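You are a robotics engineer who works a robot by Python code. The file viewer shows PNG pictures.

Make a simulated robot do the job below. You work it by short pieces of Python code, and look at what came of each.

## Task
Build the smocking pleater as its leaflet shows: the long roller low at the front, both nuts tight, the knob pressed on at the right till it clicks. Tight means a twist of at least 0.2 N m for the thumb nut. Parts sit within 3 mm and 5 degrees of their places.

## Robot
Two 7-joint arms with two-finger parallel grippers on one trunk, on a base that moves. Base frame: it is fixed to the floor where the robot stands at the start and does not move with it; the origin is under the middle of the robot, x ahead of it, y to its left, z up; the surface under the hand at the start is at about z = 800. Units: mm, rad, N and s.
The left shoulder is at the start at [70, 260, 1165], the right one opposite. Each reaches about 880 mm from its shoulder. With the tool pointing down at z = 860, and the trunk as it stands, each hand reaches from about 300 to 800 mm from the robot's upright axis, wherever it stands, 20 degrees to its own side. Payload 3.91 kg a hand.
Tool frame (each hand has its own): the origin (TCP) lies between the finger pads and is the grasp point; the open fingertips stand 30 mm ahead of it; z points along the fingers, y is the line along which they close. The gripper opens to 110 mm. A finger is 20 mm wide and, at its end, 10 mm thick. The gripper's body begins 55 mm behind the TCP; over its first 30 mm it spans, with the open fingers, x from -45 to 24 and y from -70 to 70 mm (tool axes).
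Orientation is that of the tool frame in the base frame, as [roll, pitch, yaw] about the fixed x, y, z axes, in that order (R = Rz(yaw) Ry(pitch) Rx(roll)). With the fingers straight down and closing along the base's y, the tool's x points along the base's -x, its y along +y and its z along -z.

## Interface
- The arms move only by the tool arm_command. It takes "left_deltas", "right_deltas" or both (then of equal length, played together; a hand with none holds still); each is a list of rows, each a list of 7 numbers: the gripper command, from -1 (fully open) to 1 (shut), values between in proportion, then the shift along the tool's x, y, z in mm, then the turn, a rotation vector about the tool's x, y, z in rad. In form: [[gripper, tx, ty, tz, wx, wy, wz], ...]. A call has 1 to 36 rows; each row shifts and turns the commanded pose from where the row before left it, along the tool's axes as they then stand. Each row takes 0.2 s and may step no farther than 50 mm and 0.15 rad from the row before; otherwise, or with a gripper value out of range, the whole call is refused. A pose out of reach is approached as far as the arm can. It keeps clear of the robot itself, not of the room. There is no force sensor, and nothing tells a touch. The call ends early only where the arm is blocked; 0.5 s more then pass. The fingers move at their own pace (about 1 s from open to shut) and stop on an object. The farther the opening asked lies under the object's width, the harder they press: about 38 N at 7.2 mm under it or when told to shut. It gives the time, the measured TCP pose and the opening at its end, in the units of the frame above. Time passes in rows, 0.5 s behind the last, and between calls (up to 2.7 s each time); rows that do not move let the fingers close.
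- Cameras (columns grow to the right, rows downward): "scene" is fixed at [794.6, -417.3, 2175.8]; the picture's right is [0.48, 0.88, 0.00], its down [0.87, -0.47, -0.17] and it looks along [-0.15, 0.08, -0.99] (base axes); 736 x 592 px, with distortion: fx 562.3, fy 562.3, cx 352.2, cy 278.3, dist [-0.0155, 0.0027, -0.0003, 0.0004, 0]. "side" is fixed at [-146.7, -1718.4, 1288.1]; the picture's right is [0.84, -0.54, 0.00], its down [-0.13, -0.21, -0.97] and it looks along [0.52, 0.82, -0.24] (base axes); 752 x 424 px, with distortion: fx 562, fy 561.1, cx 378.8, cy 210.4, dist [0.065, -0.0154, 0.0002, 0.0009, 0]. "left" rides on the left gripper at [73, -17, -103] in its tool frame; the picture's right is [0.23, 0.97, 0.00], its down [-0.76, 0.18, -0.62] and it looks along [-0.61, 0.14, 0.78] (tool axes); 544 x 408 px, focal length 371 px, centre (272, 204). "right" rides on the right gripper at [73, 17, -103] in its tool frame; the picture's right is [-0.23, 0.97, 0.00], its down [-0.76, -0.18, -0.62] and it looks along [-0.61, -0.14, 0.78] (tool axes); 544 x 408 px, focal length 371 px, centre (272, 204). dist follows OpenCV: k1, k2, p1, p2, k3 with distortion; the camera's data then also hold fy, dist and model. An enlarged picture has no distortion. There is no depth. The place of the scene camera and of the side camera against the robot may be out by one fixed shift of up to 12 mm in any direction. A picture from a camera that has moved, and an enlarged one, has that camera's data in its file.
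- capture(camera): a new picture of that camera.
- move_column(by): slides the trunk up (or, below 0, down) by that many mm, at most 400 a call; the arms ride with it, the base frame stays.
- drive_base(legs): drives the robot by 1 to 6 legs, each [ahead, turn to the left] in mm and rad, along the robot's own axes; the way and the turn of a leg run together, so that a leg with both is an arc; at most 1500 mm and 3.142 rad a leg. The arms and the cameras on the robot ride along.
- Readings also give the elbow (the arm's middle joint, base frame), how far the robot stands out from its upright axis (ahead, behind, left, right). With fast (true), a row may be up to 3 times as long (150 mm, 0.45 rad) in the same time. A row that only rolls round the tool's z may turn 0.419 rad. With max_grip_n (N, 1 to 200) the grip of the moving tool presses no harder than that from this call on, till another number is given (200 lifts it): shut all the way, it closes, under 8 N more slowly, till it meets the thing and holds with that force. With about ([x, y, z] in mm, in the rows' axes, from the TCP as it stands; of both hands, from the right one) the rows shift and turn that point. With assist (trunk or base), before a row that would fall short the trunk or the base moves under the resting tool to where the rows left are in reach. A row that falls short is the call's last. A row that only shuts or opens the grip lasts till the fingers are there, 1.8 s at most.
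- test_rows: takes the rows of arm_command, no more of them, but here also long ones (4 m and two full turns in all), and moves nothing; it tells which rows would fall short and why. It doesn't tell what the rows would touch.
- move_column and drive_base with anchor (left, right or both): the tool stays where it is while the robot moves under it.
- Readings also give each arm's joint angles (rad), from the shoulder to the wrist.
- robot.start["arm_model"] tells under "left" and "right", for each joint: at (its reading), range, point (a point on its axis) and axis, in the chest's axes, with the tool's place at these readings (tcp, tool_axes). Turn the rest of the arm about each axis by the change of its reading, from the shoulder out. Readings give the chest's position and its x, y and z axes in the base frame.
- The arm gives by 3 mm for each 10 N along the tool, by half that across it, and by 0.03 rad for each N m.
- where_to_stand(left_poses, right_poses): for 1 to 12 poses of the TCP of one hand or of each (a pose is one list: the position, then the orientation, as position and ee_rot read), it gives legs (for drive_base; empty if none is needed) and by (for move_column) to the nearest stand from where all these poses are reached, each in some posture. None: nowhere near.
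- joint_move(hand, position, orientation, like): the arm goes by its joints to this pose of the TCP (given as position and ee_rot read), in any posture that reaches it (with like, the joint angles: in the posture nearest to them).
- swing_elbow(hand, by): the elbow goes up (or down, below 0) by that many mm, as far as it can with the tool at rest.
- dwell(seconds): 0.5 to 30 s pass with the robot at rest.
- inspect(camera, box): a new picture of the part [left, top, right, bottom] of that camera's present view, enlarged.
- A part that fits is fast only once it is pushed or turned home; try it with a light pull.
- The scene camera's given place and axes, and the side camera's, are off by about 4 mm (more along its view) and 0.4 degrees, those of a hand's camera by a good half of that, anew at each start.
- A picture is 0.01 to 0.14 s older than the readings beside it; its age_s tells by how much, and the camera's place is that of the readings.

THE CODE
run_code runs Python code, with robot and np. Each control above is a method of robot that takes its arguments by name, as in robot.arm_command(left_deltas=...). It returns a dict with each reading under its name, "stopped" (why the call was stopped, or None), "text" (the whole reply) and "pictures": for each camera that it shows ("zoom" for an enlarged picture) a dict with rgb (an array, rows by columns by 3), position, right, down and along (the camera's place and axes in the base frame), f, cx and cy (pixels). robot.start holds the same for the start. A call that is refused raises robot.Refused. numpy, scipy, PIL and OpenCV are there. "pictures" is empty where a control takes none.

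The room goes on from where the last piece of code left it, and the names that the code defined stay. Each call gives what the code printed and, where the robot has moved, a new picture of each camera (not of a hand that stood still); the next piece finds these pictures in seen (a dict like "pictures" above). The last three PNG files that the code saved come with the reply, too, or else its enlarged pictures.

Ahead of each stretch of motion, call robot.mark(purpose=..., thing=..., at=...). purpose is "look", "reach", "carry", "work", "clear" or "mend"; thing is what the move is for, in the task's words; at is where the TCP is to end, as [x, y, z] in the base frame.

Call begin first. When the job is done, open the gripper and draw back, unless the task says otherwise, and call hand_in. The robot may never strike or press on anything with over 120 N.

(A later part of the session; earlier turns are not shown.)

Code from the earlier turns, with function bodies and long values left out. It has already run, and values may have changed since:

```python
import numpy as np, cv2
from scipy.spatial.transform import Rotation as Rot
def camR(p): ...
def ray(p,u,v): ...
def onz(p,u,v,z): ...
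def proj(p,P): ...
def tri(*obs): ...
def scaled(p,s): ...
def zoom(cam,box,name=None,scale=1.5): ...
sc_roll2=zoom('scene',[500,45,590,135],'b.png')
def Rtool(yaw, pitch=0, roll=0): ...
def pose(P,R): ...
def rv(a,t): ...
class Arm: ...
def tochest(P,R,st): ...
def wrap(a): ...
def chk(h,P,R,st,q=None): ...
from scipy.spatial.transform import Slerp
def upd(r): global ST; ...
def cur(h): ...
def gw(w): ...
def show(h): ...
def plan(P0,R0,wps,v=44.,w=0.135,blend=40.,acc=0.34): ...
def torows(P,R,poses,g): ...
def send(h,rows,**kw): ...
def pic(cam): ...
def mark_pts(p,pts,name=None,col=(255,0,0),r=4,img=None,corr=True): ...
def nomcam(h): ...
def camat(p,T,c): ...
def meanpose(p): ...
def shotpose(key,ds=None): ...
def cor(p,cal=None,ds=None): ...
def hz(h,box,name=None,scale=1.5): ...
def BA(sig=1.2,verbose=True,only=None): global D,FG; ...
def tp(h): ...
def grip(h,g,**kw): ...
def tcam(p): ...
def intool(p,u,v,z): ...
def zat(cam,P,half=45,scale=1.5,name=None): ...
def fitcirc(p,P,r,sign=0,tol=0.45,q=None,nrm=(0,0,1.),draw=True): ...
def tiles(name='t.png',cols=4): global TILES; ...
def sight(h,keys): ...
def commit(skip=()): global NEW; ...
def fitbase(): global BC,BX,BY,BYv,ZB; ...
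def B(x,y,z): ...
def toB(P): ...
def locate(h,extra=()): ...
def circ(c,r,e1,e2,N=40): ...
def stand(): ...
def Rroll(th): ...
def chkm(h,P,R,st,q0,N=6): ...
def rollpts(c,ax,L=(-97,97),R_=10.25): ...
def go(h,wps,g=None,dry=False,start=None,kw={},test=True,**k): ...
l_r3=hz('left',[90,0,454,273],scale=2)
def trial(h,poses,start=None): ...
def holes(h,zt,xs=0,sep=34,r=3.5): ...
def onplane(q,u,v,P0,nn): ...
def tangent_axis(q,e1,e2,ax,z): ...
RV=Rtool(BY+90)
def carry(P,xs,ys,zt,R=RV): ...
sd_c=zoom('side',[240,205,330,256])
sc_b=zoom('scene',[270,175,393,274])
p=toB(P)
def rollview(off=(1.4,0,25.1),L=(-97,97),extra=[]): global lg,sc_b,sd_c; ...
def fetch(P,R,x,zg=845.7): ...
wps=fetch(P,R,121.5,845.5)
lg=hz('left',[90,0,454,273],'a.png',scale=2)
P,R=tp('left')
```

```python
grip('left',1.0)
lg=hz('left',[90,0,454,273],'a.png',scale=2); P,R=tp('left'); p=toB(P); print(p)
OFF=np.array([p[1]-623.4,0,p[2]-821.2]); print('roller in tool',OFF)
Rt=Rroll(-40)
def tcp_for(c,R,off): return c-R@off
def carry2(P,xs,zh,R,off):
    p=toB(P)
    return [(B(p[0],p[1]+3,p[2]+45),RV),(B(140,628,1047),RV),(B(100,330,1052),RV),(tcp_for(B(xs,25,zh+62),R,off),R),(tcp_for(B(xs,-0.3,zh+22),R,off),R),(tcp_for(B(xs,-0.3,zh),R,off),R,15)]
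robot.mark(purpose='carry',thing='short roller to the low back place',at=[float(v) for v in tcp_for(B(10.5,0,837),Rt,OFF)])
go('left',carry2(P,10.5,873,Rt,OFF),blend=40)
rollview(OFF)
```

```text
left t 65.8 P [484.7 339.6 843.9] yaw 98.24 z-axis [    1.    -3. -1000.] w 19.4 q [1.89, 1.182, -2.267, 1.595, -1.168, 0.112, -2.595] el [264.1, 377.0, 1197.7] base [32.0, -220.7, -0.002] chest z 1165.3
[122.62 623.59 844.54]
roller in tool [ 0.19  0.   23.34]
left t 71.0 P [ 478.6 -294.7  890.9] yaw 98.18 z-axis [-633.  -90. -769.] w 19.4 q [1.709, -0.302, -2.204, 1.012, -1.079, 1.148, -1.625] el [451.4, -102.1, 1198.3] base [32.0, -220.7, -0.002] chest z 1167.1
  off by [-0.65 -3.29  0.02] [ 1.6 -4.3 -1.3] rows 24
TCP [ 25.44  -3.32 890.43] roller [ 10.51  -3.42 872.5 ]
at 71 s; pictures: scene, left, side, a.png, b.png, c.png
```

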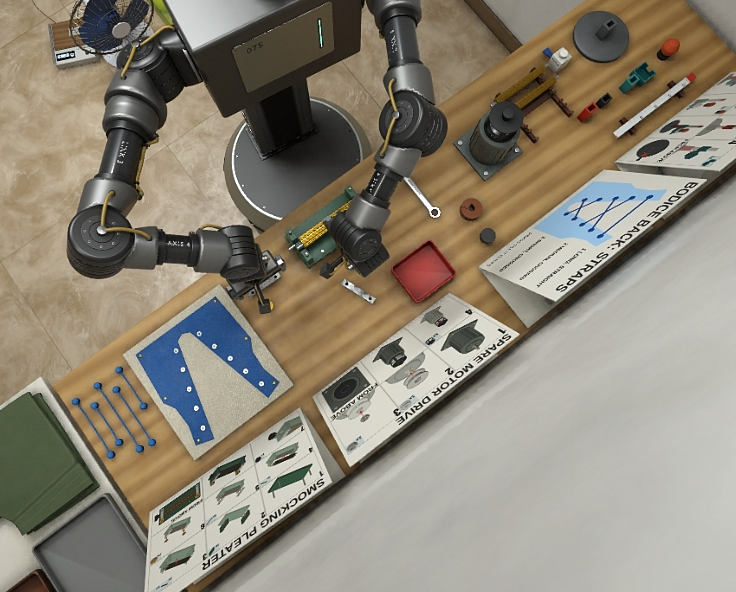

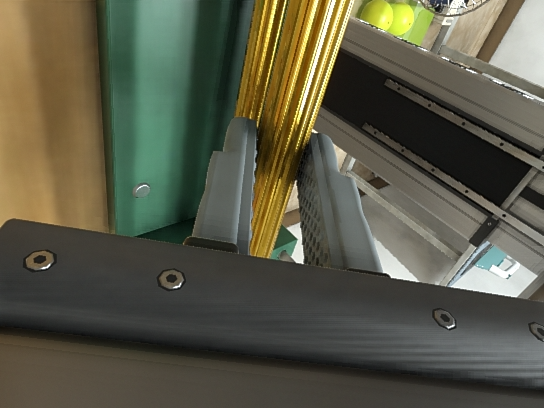

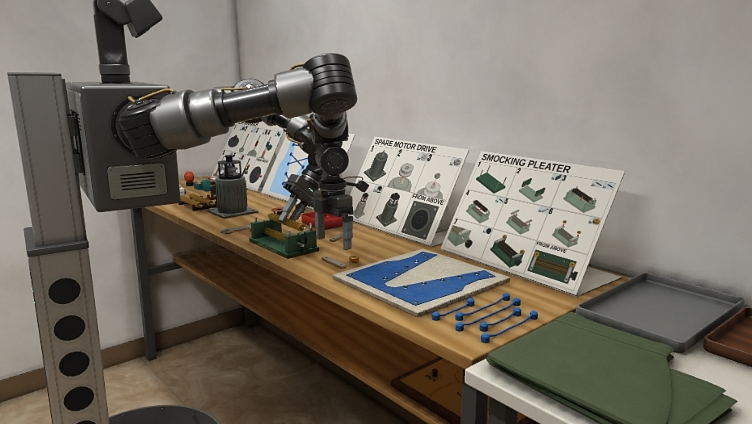

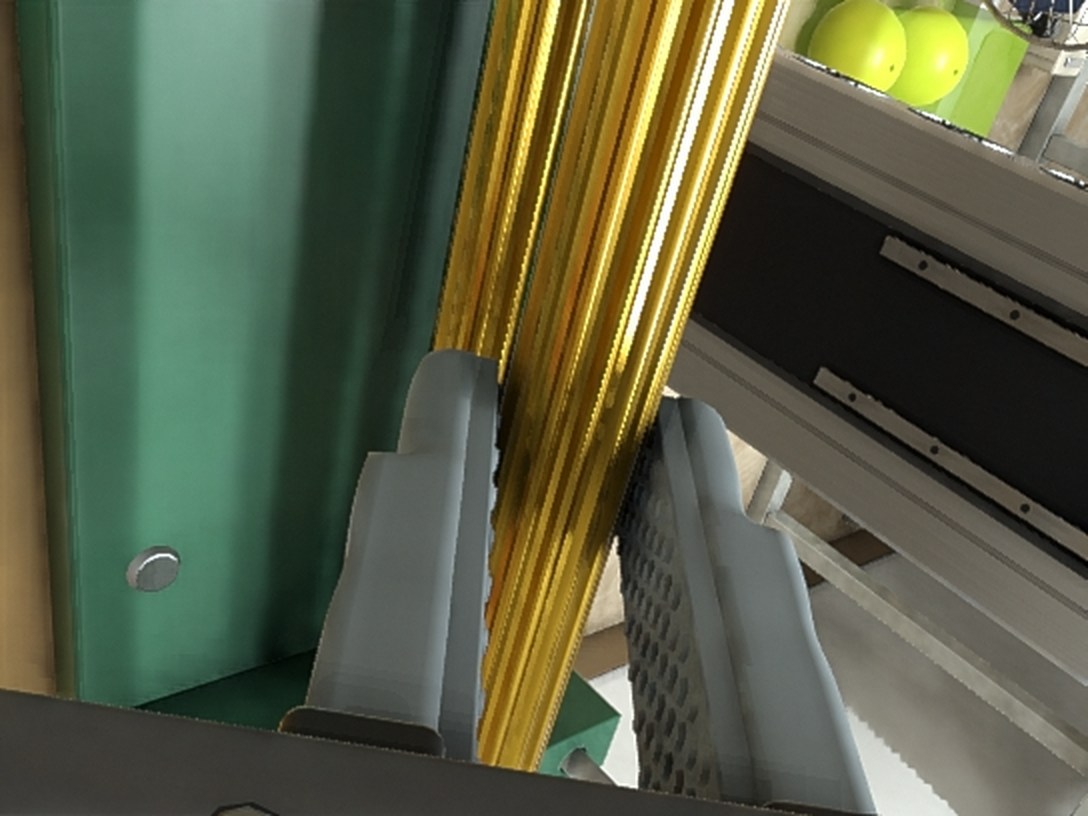

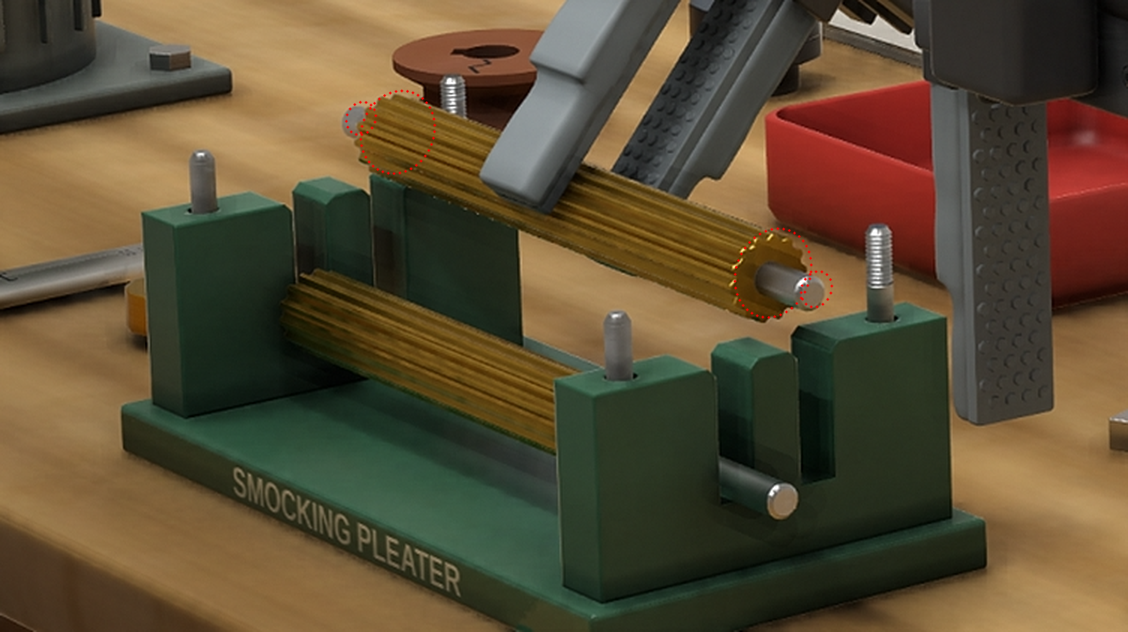

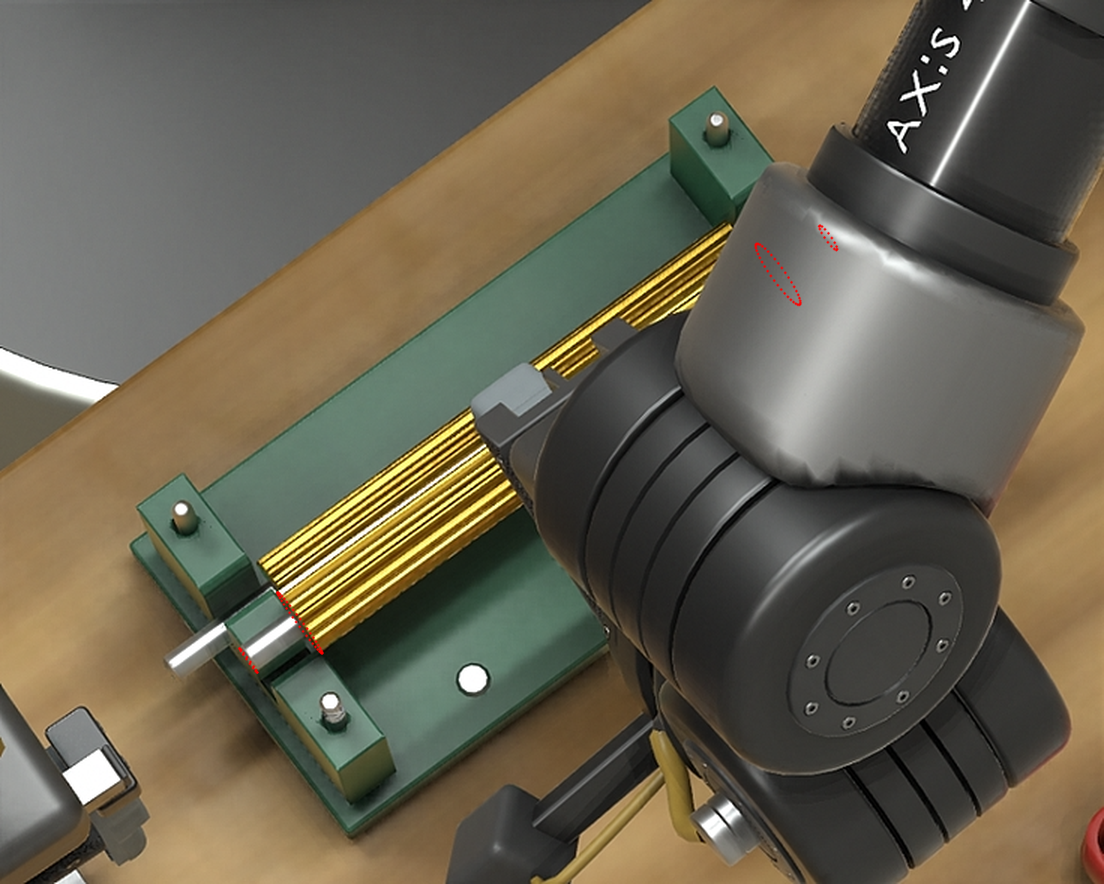

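```python
P,R=tp('left')
d=1.0*BX+2.7*BYv
go('left',[(P+d+[0,0,-1.5],Rt),(P+d+[0,0,-9],Rt)],v=6,blend=1)
rollview(OFF)
```

```text
left t 72.2 P [ 478.6 -290.8  880. ] yaw 98.81 z-axis [-640.  -98. -762.] w 19.4 q [1.688, -0.297, -2.217, 1.002, -1.068, 1.15, -1.627] el [455.3, -98.3, 1189.7] base [32.0, -220.7, -0.002] chest z 1167.1
  off by [-1.65  0.98 -1.43] [0.  6.5 9.7] rows 3
TCP [ 25.31   0.21 880.24] roller [ 10.17  -0.09 862.49]
at 72 s; pictures: scene, left, side, a.png, b.png, c.png
```

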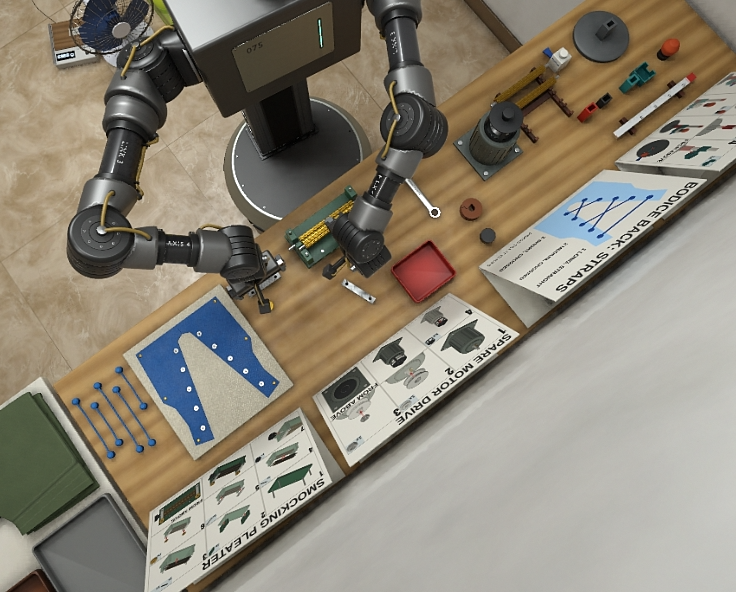

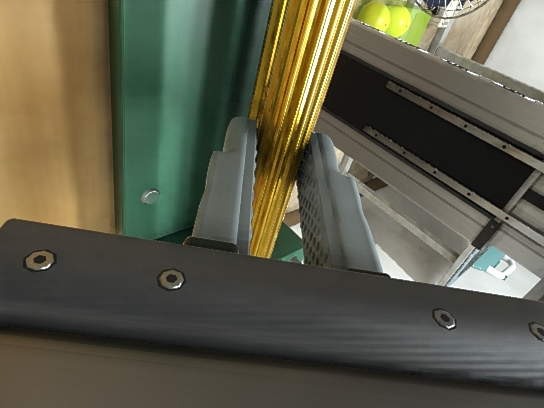

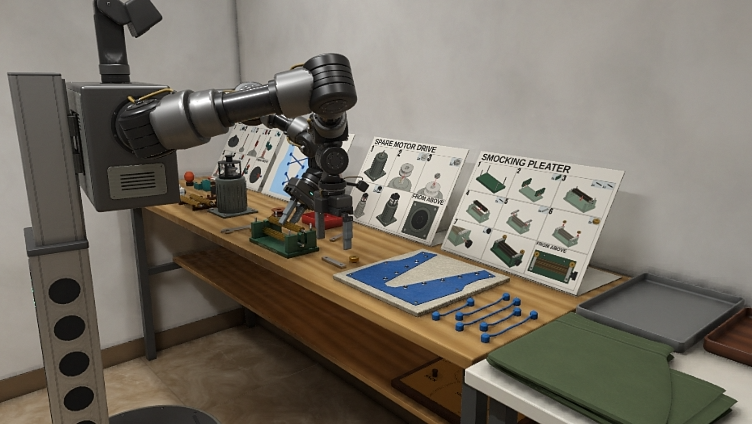

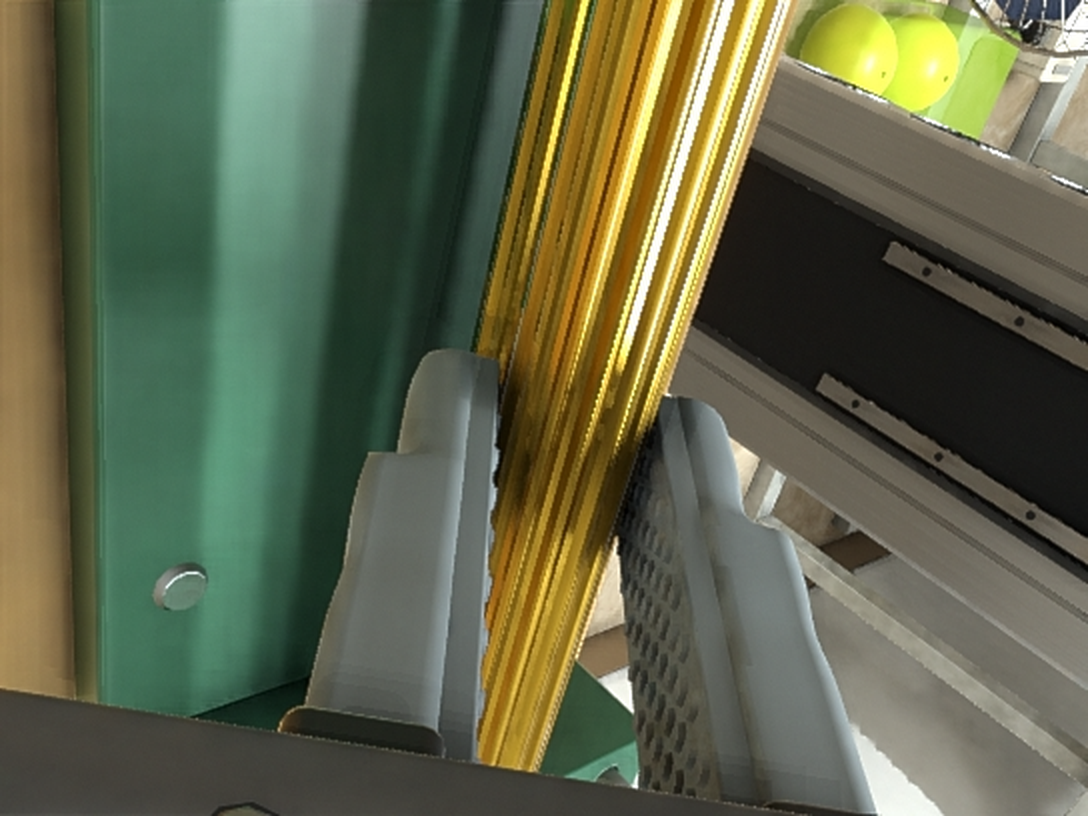

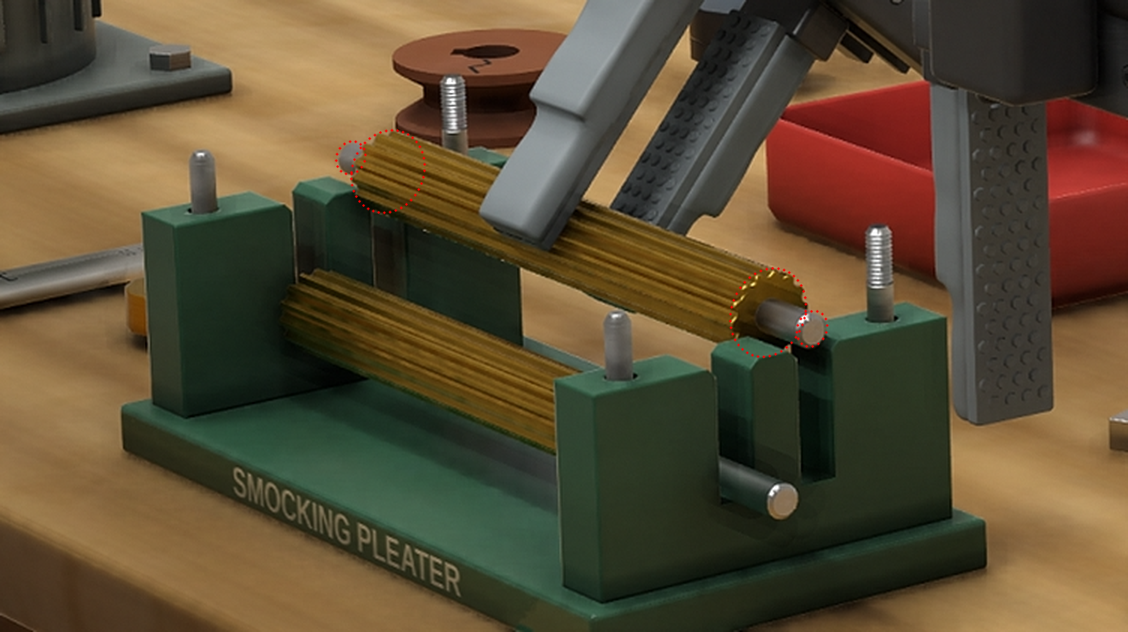

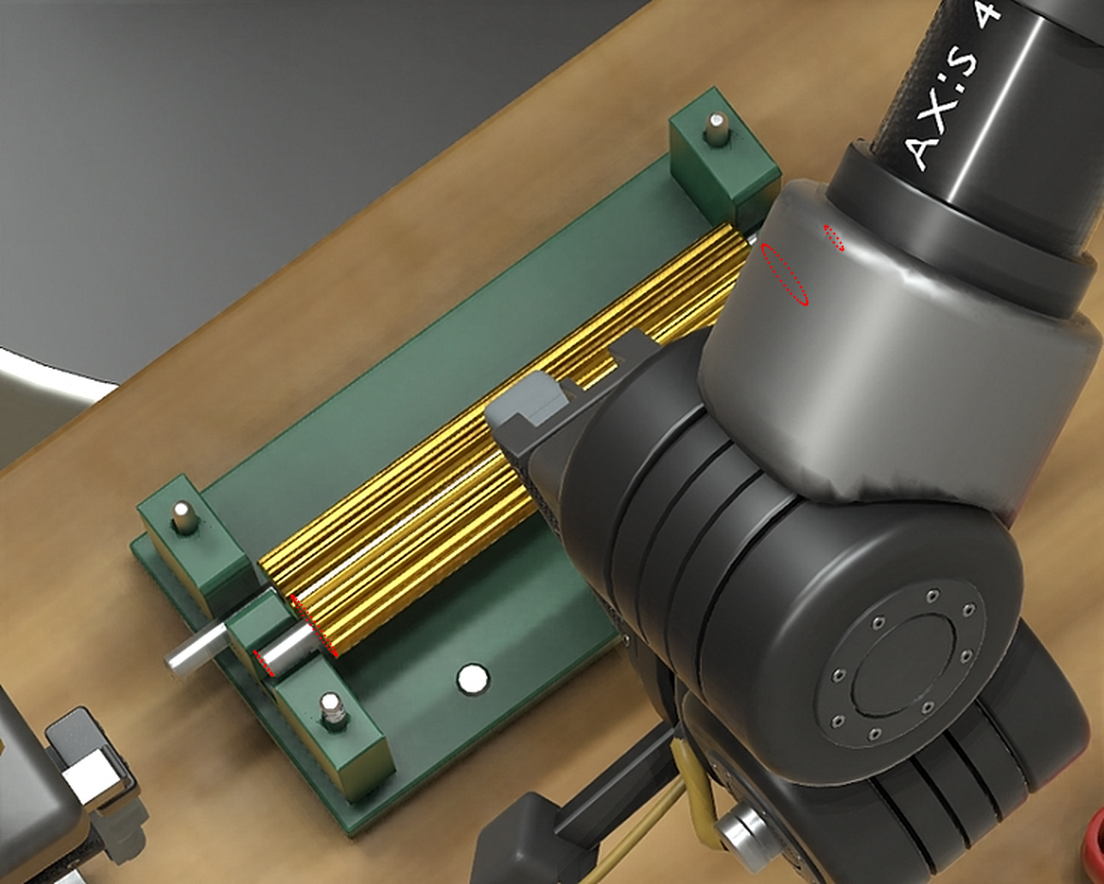

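```python
P,R=tp('left')
Rm=Slerp([0,1],Rot.from_matrix([R,Rt]))(0.6).as_matrix()
go('left',[(tcp_for(B(10.6,-0.2,837.2),Rm,OFF),Rm)],v=8)
rollview(OFF)
```

```text
left t 73.3 P [ 480.  -290.2  854.4] yaw 98.12 z-axis [-634.  -94. -768.] w 19.4 q [1.644, -0.311, -2.251, 0.97, -1.035, 1.131, -1.634] el [454.7, -104.1, 1172.3] base [32.0, -220.7, -0.002] chest z 1167.1
  off by [ 0.62  1.05 -0.63] [-3.3 -6.3 -5.4] rows 4
TCP [ 27.33   1.14 854.71] roller [ 12.37   0.93 836.8 ]
at 73 s; pictures: scene, left, side, a.png, b.png, c.png
```

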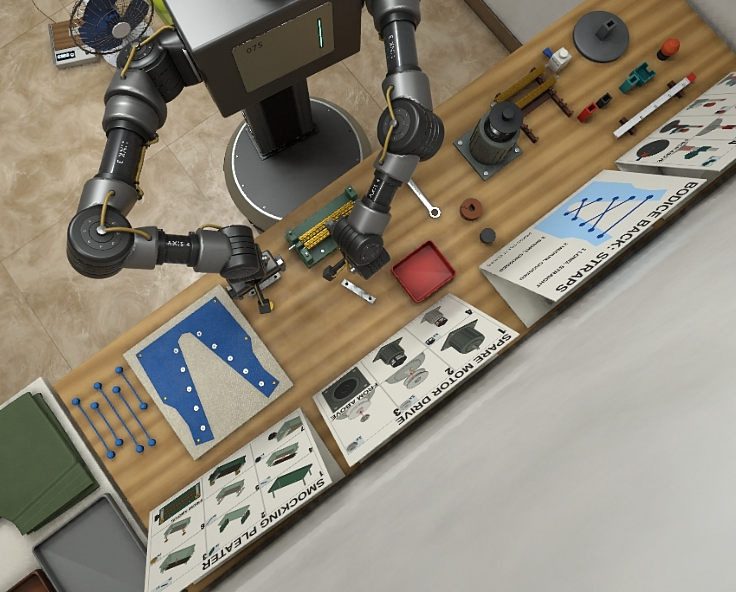

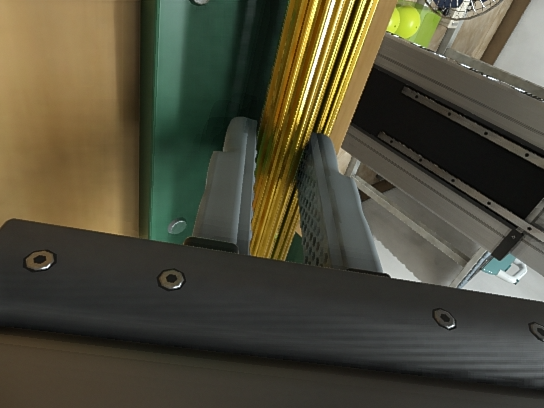

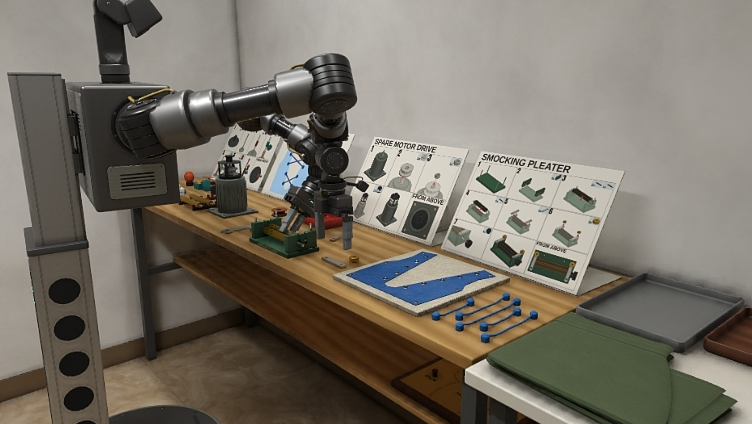

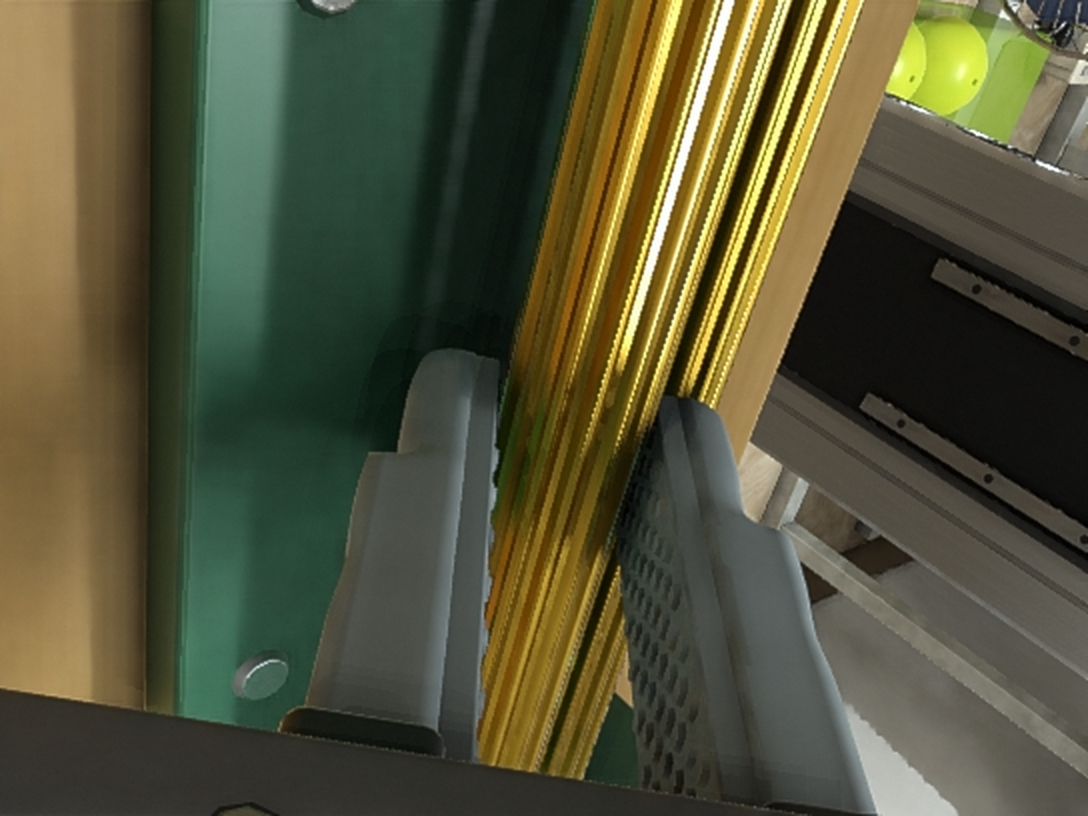

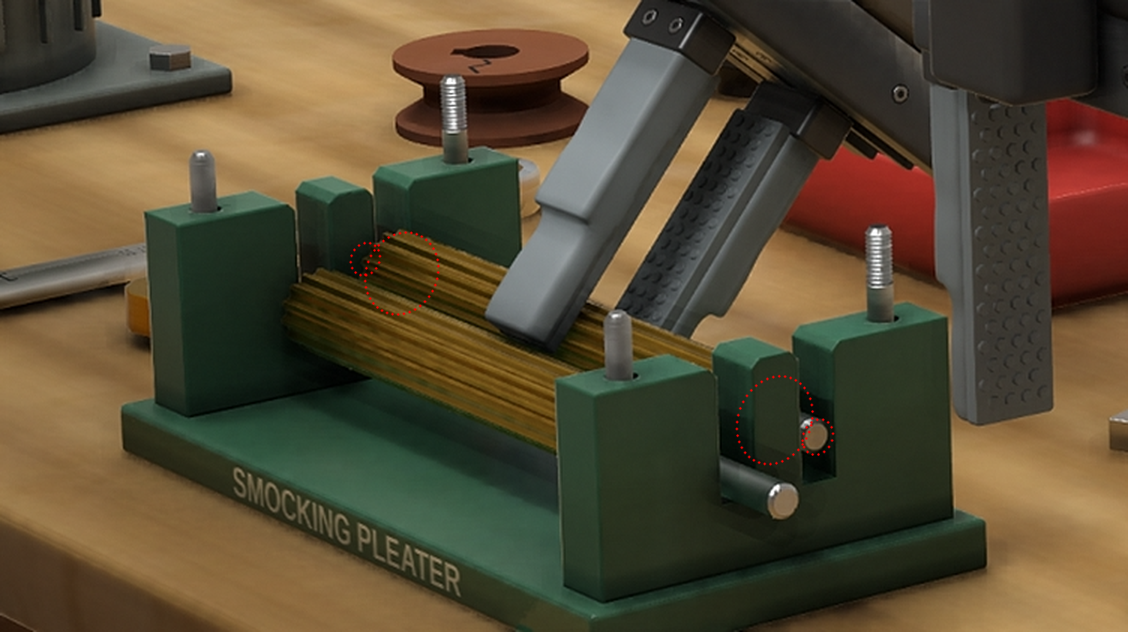

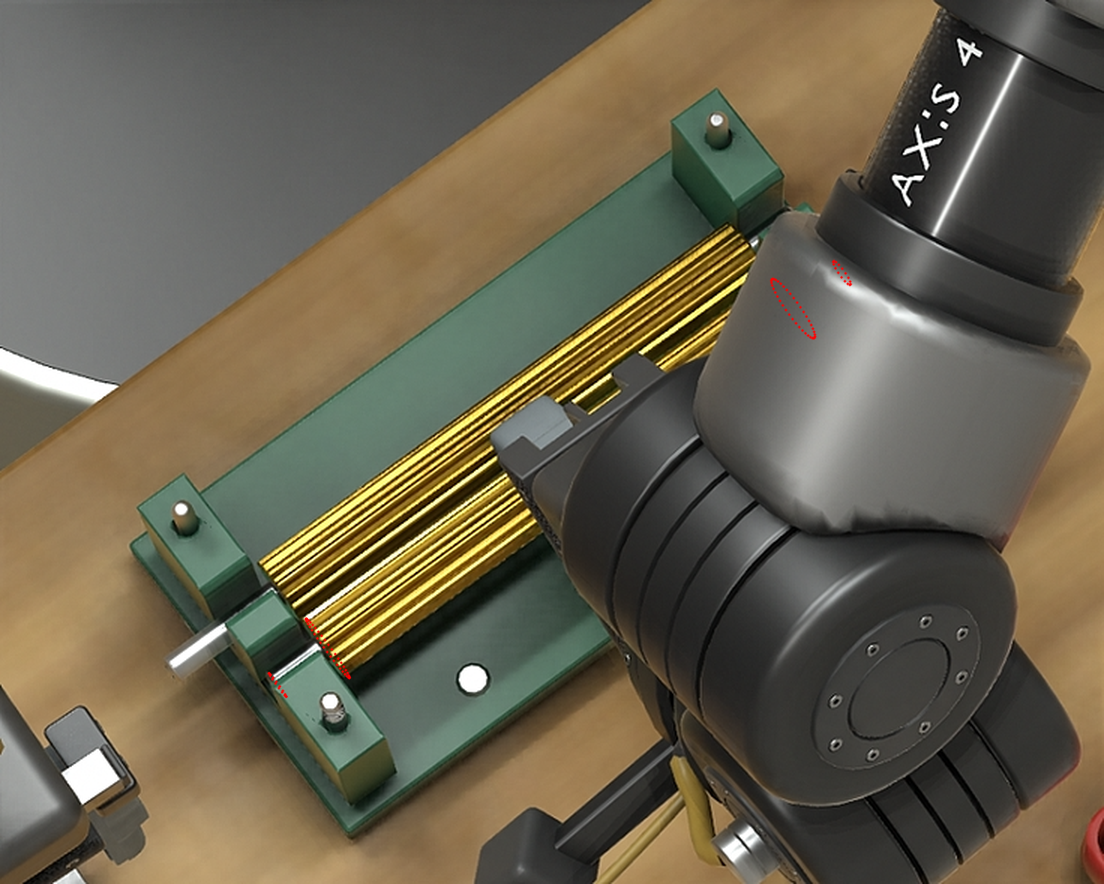

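```python
P,R=tp('left')
def fetch2(P,R,x,zg=846.2):
    return [(P-R[:,2]*45+[0,0,25],R),(B(70,120,1000),Rroll(-12)),(B(100,330,1052),RV),(B(140,628,1047),RV),(B(x,624,915),RV),(B(x,624,zg),RV,20)]
wps=fetch2(P,R,37.8)
go('left',wps,dry=True,blend=35)
robot.mark(purpose='clear',thing='short roller',at=[float(v) for v in wps[0][0]])
grip('left',gw(31))
sd_c=zoom('side',[240,205,330,256],'b.png')
```

```text
27 rows every row is in reach
left t 73.8 P [ 480.3 -290.3  854.5] yaw 98.12 z-axis [-634.  -94. -768.] w 31.5 q [1.644, -0.312, -2.255, 0.967, -1.035, 1.134, -1.634] el [452.1, -103.7, 1172.2] base [32.0, -220.7, -0.002] chest z 1167.2
at 74 s; pictures: scene, left, side, b.png
```

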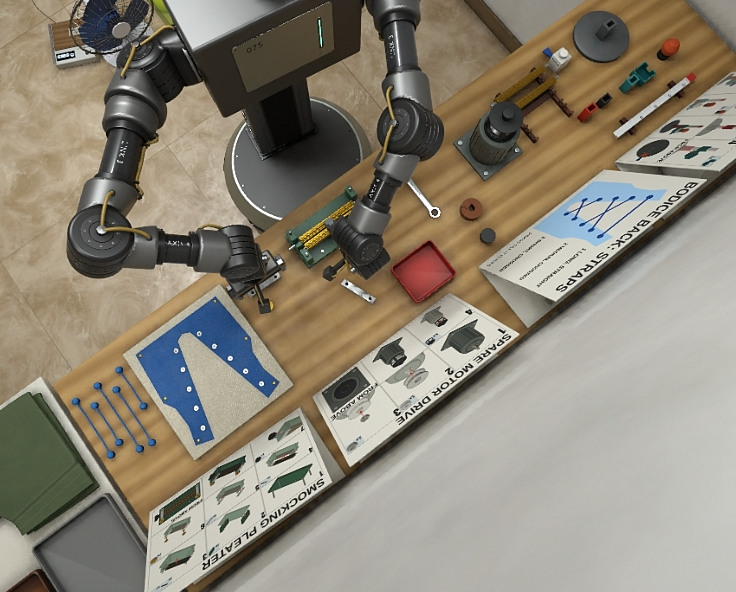

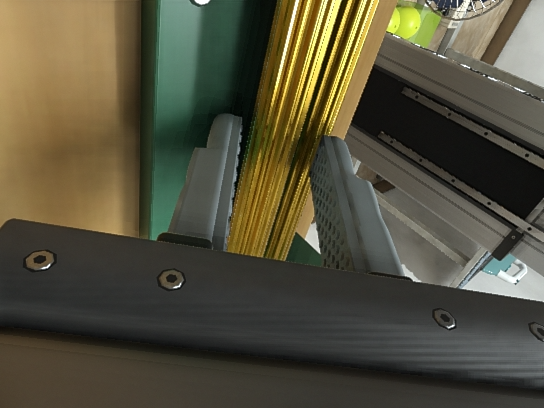

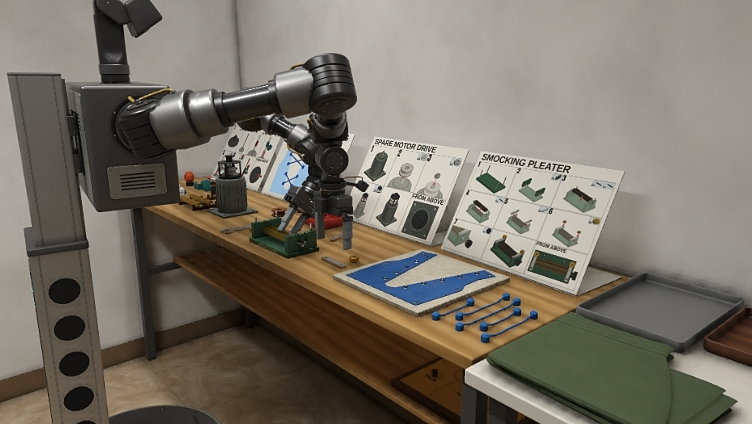

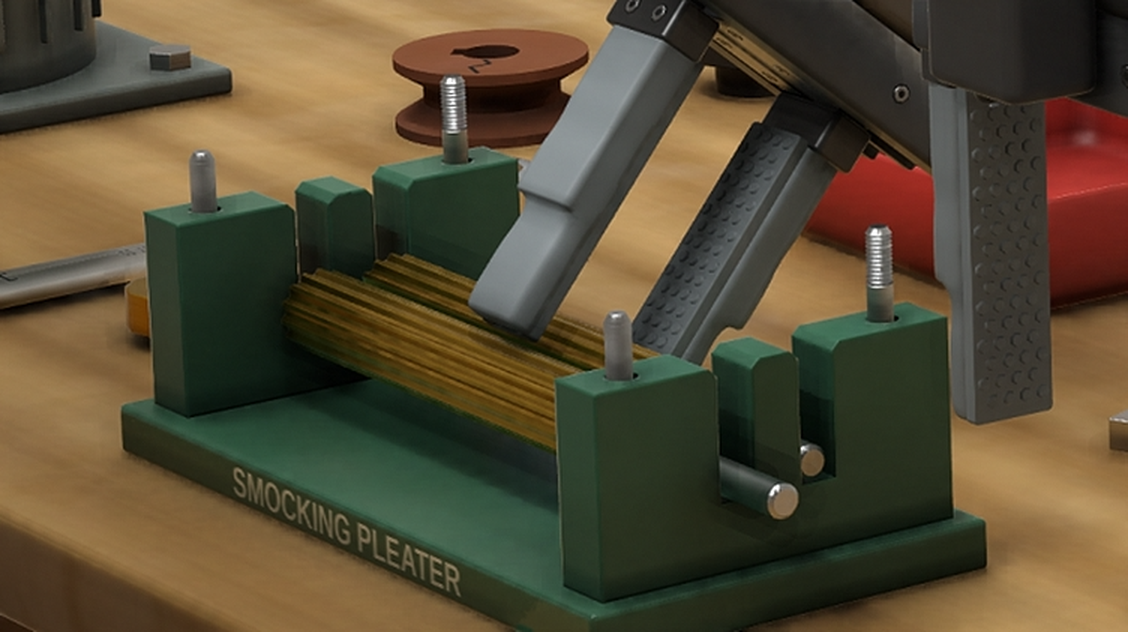

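```python
def fetch2(P,R,x,zg=846.2):
    return [(P-R[:,2]*28,R),(P-R[:,2]*45+[0,0,40],R),(B(70,120,1000),Rroll(-12)),(B(100,330,1052),RV),(B(140,628,1047),RV),(B(x,624,915),RV),(B(x,624,zg),RV,20)]
robot.mark(purpose='reach',thing='short roller',at=[float(v) for v in B(37.8,624,846)])
go('left',fetch2(P,R,37.8),start=(P,R),blend=35)
lg=hz('left',[90,0,454,273],'a.png',scale=2); P,R=tp('left'); print(toB(P))
sc_b=zoom('scene',[270,175,393,274],'c.png')
```

```text
left t 79.6 P [399.6 328.6 847.7] yaw 98.35 z-axis [   -4.     4. -1000.] w 31.5 q [1.997, 1.405, -2.281, 1.909, -1.279, -0.031, -2.513] el [190.0, 407.1, 1185.0] base [32.0, -220.7, -0.002] chest z 1168.6
  off by [-2.22  0.6   1.5 ] [4.4 4.3 1.7] rows 27
[ 36.21 624.47 848.12]
at 80 s; pictures: scene, left, side, a.png, c.png
```

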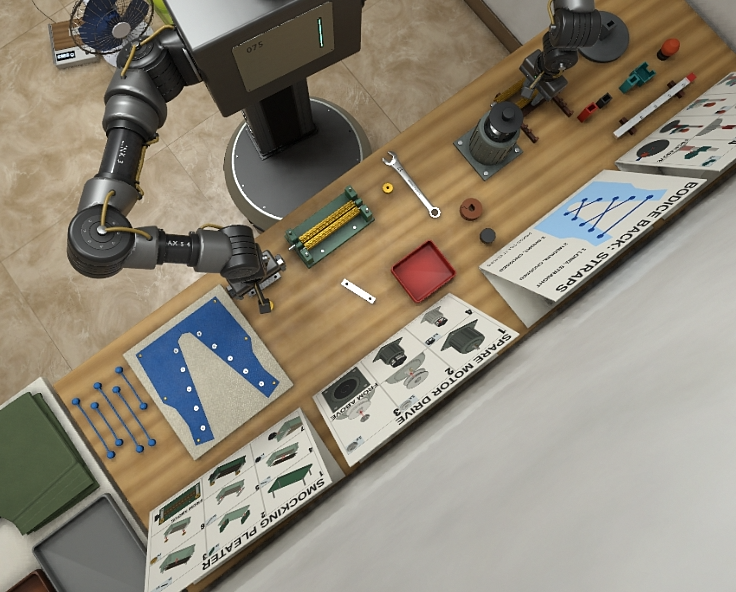

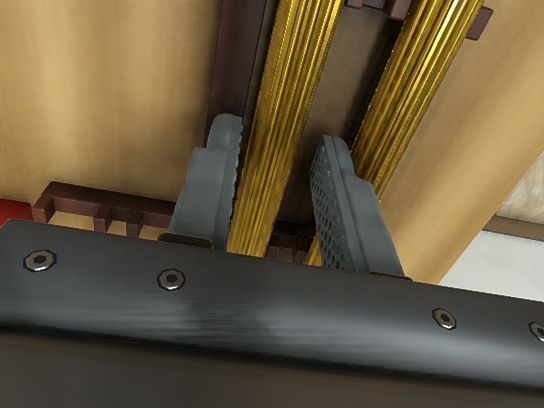

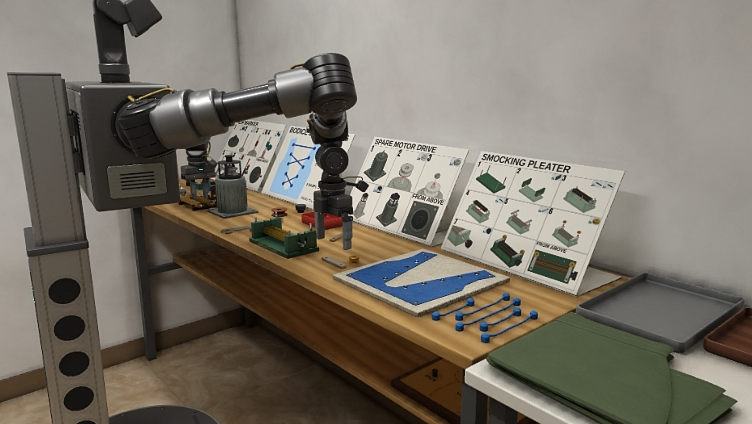

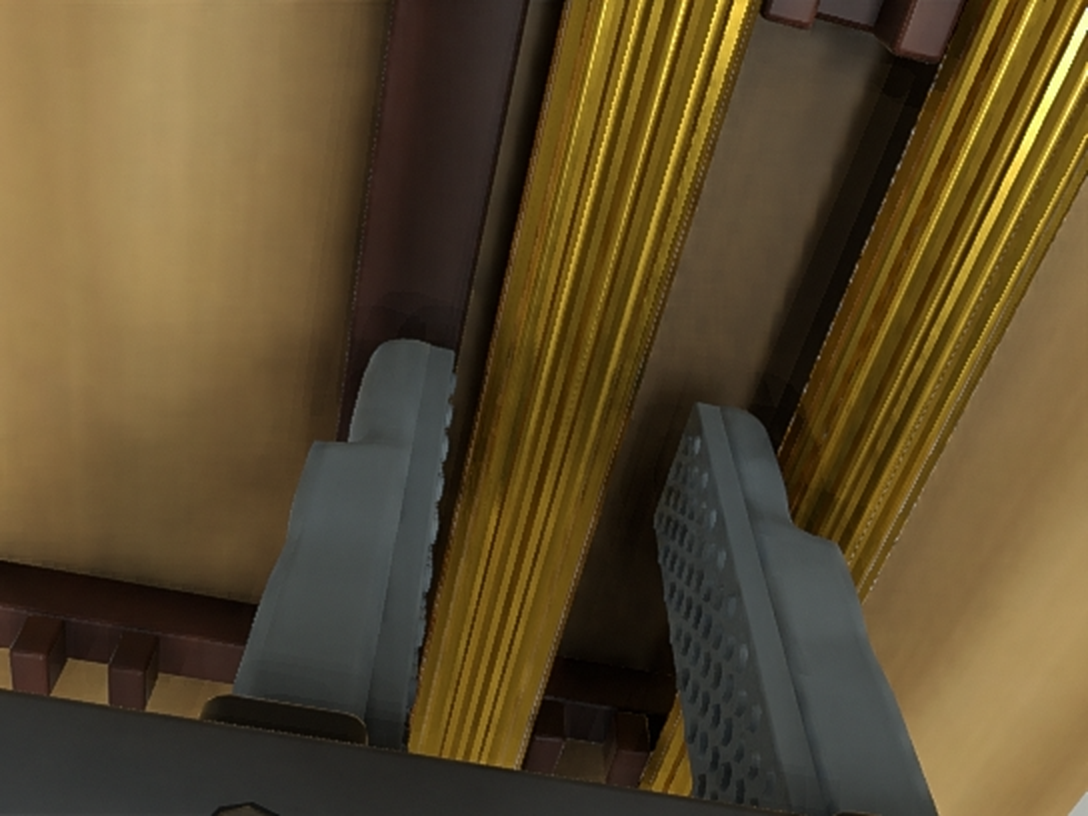

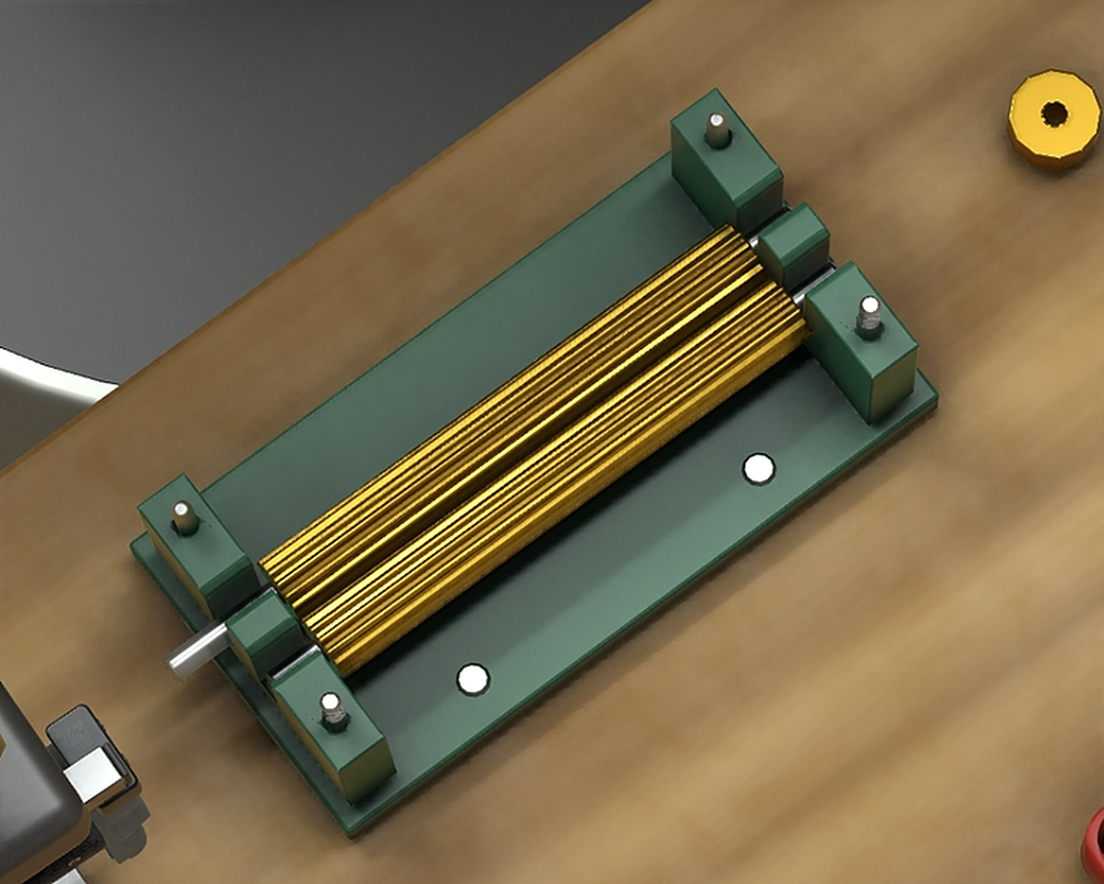

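```python
go('left',[(B(38.2,624,845),RV)],v=6)
grip('left',1.0)
lg=hz('left',[90,0,454,273],'a.png',scale=2); P,R=tp('left'); p=toB(P); print(p)
OFF=np.array([p[1]-623.4,0,p[2]-821.2]); print('roller in tool',OFF)
robot.mark(purpose='carry',thing='short roller to the upper front place',at=[float(v) for v in tcp_for(B(-10.5,0,852.4),RV,OFF)])
go('left',carry2(P,-10.0,873,RV,OFF),blend=40)
rollview(OFF)
```

```text
left t 80.4 P [401.9 330.  844.9] yaw 98.24 z-axis [    7.    -1. -1000.] w 31.5 q [1.937, 1.414, -2.215, 1.901, -1.281, -0.038, -2.524] el [188.9, 404.2, 1178.4] base [32.0, -220.7, -0.002] chest z 1167.1
  off by [-0.32  1.94 -0.1 ] [-1.  -6.8 -0.3] rows 2
left t 80.9 P [400.9 327.9 846.5] yaw 98.24 z-axis [    7.    -3. -1000.] w 19.6 q [1.937, 1.414, -2.215, 1.902, -1.281, -0.038, -2.524] el [188.7, 408.1, 1178.4] base [32.0, -220.7, -0.002] chest z 1167.2
[ 38.13 624.22 846.35]
roller in tool [ 0.82  0.   25.15]
left t 86.5 P [ 443.7 -295.9  896. ] yaw 98.24 z-axis [   -4.     0. -1000.] w 19.6 q [1.861, -0.229, -1.953, 1.7, -1.091, 0.227, -1.059] el [454.4, -75.8, 1260.6] base [32.0, -220.7, -0.002] chest z 1167.5
  off by [-0.32 -0.01 -2.15] [ 0.5  3.7 -0.3] rows 25
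TCP [ -9.71   0.44 896.54] roller [ -9.79  -0.32 871.38]
at 87 s; pictures: scene, left, side, a.png, b.png, c.png
```

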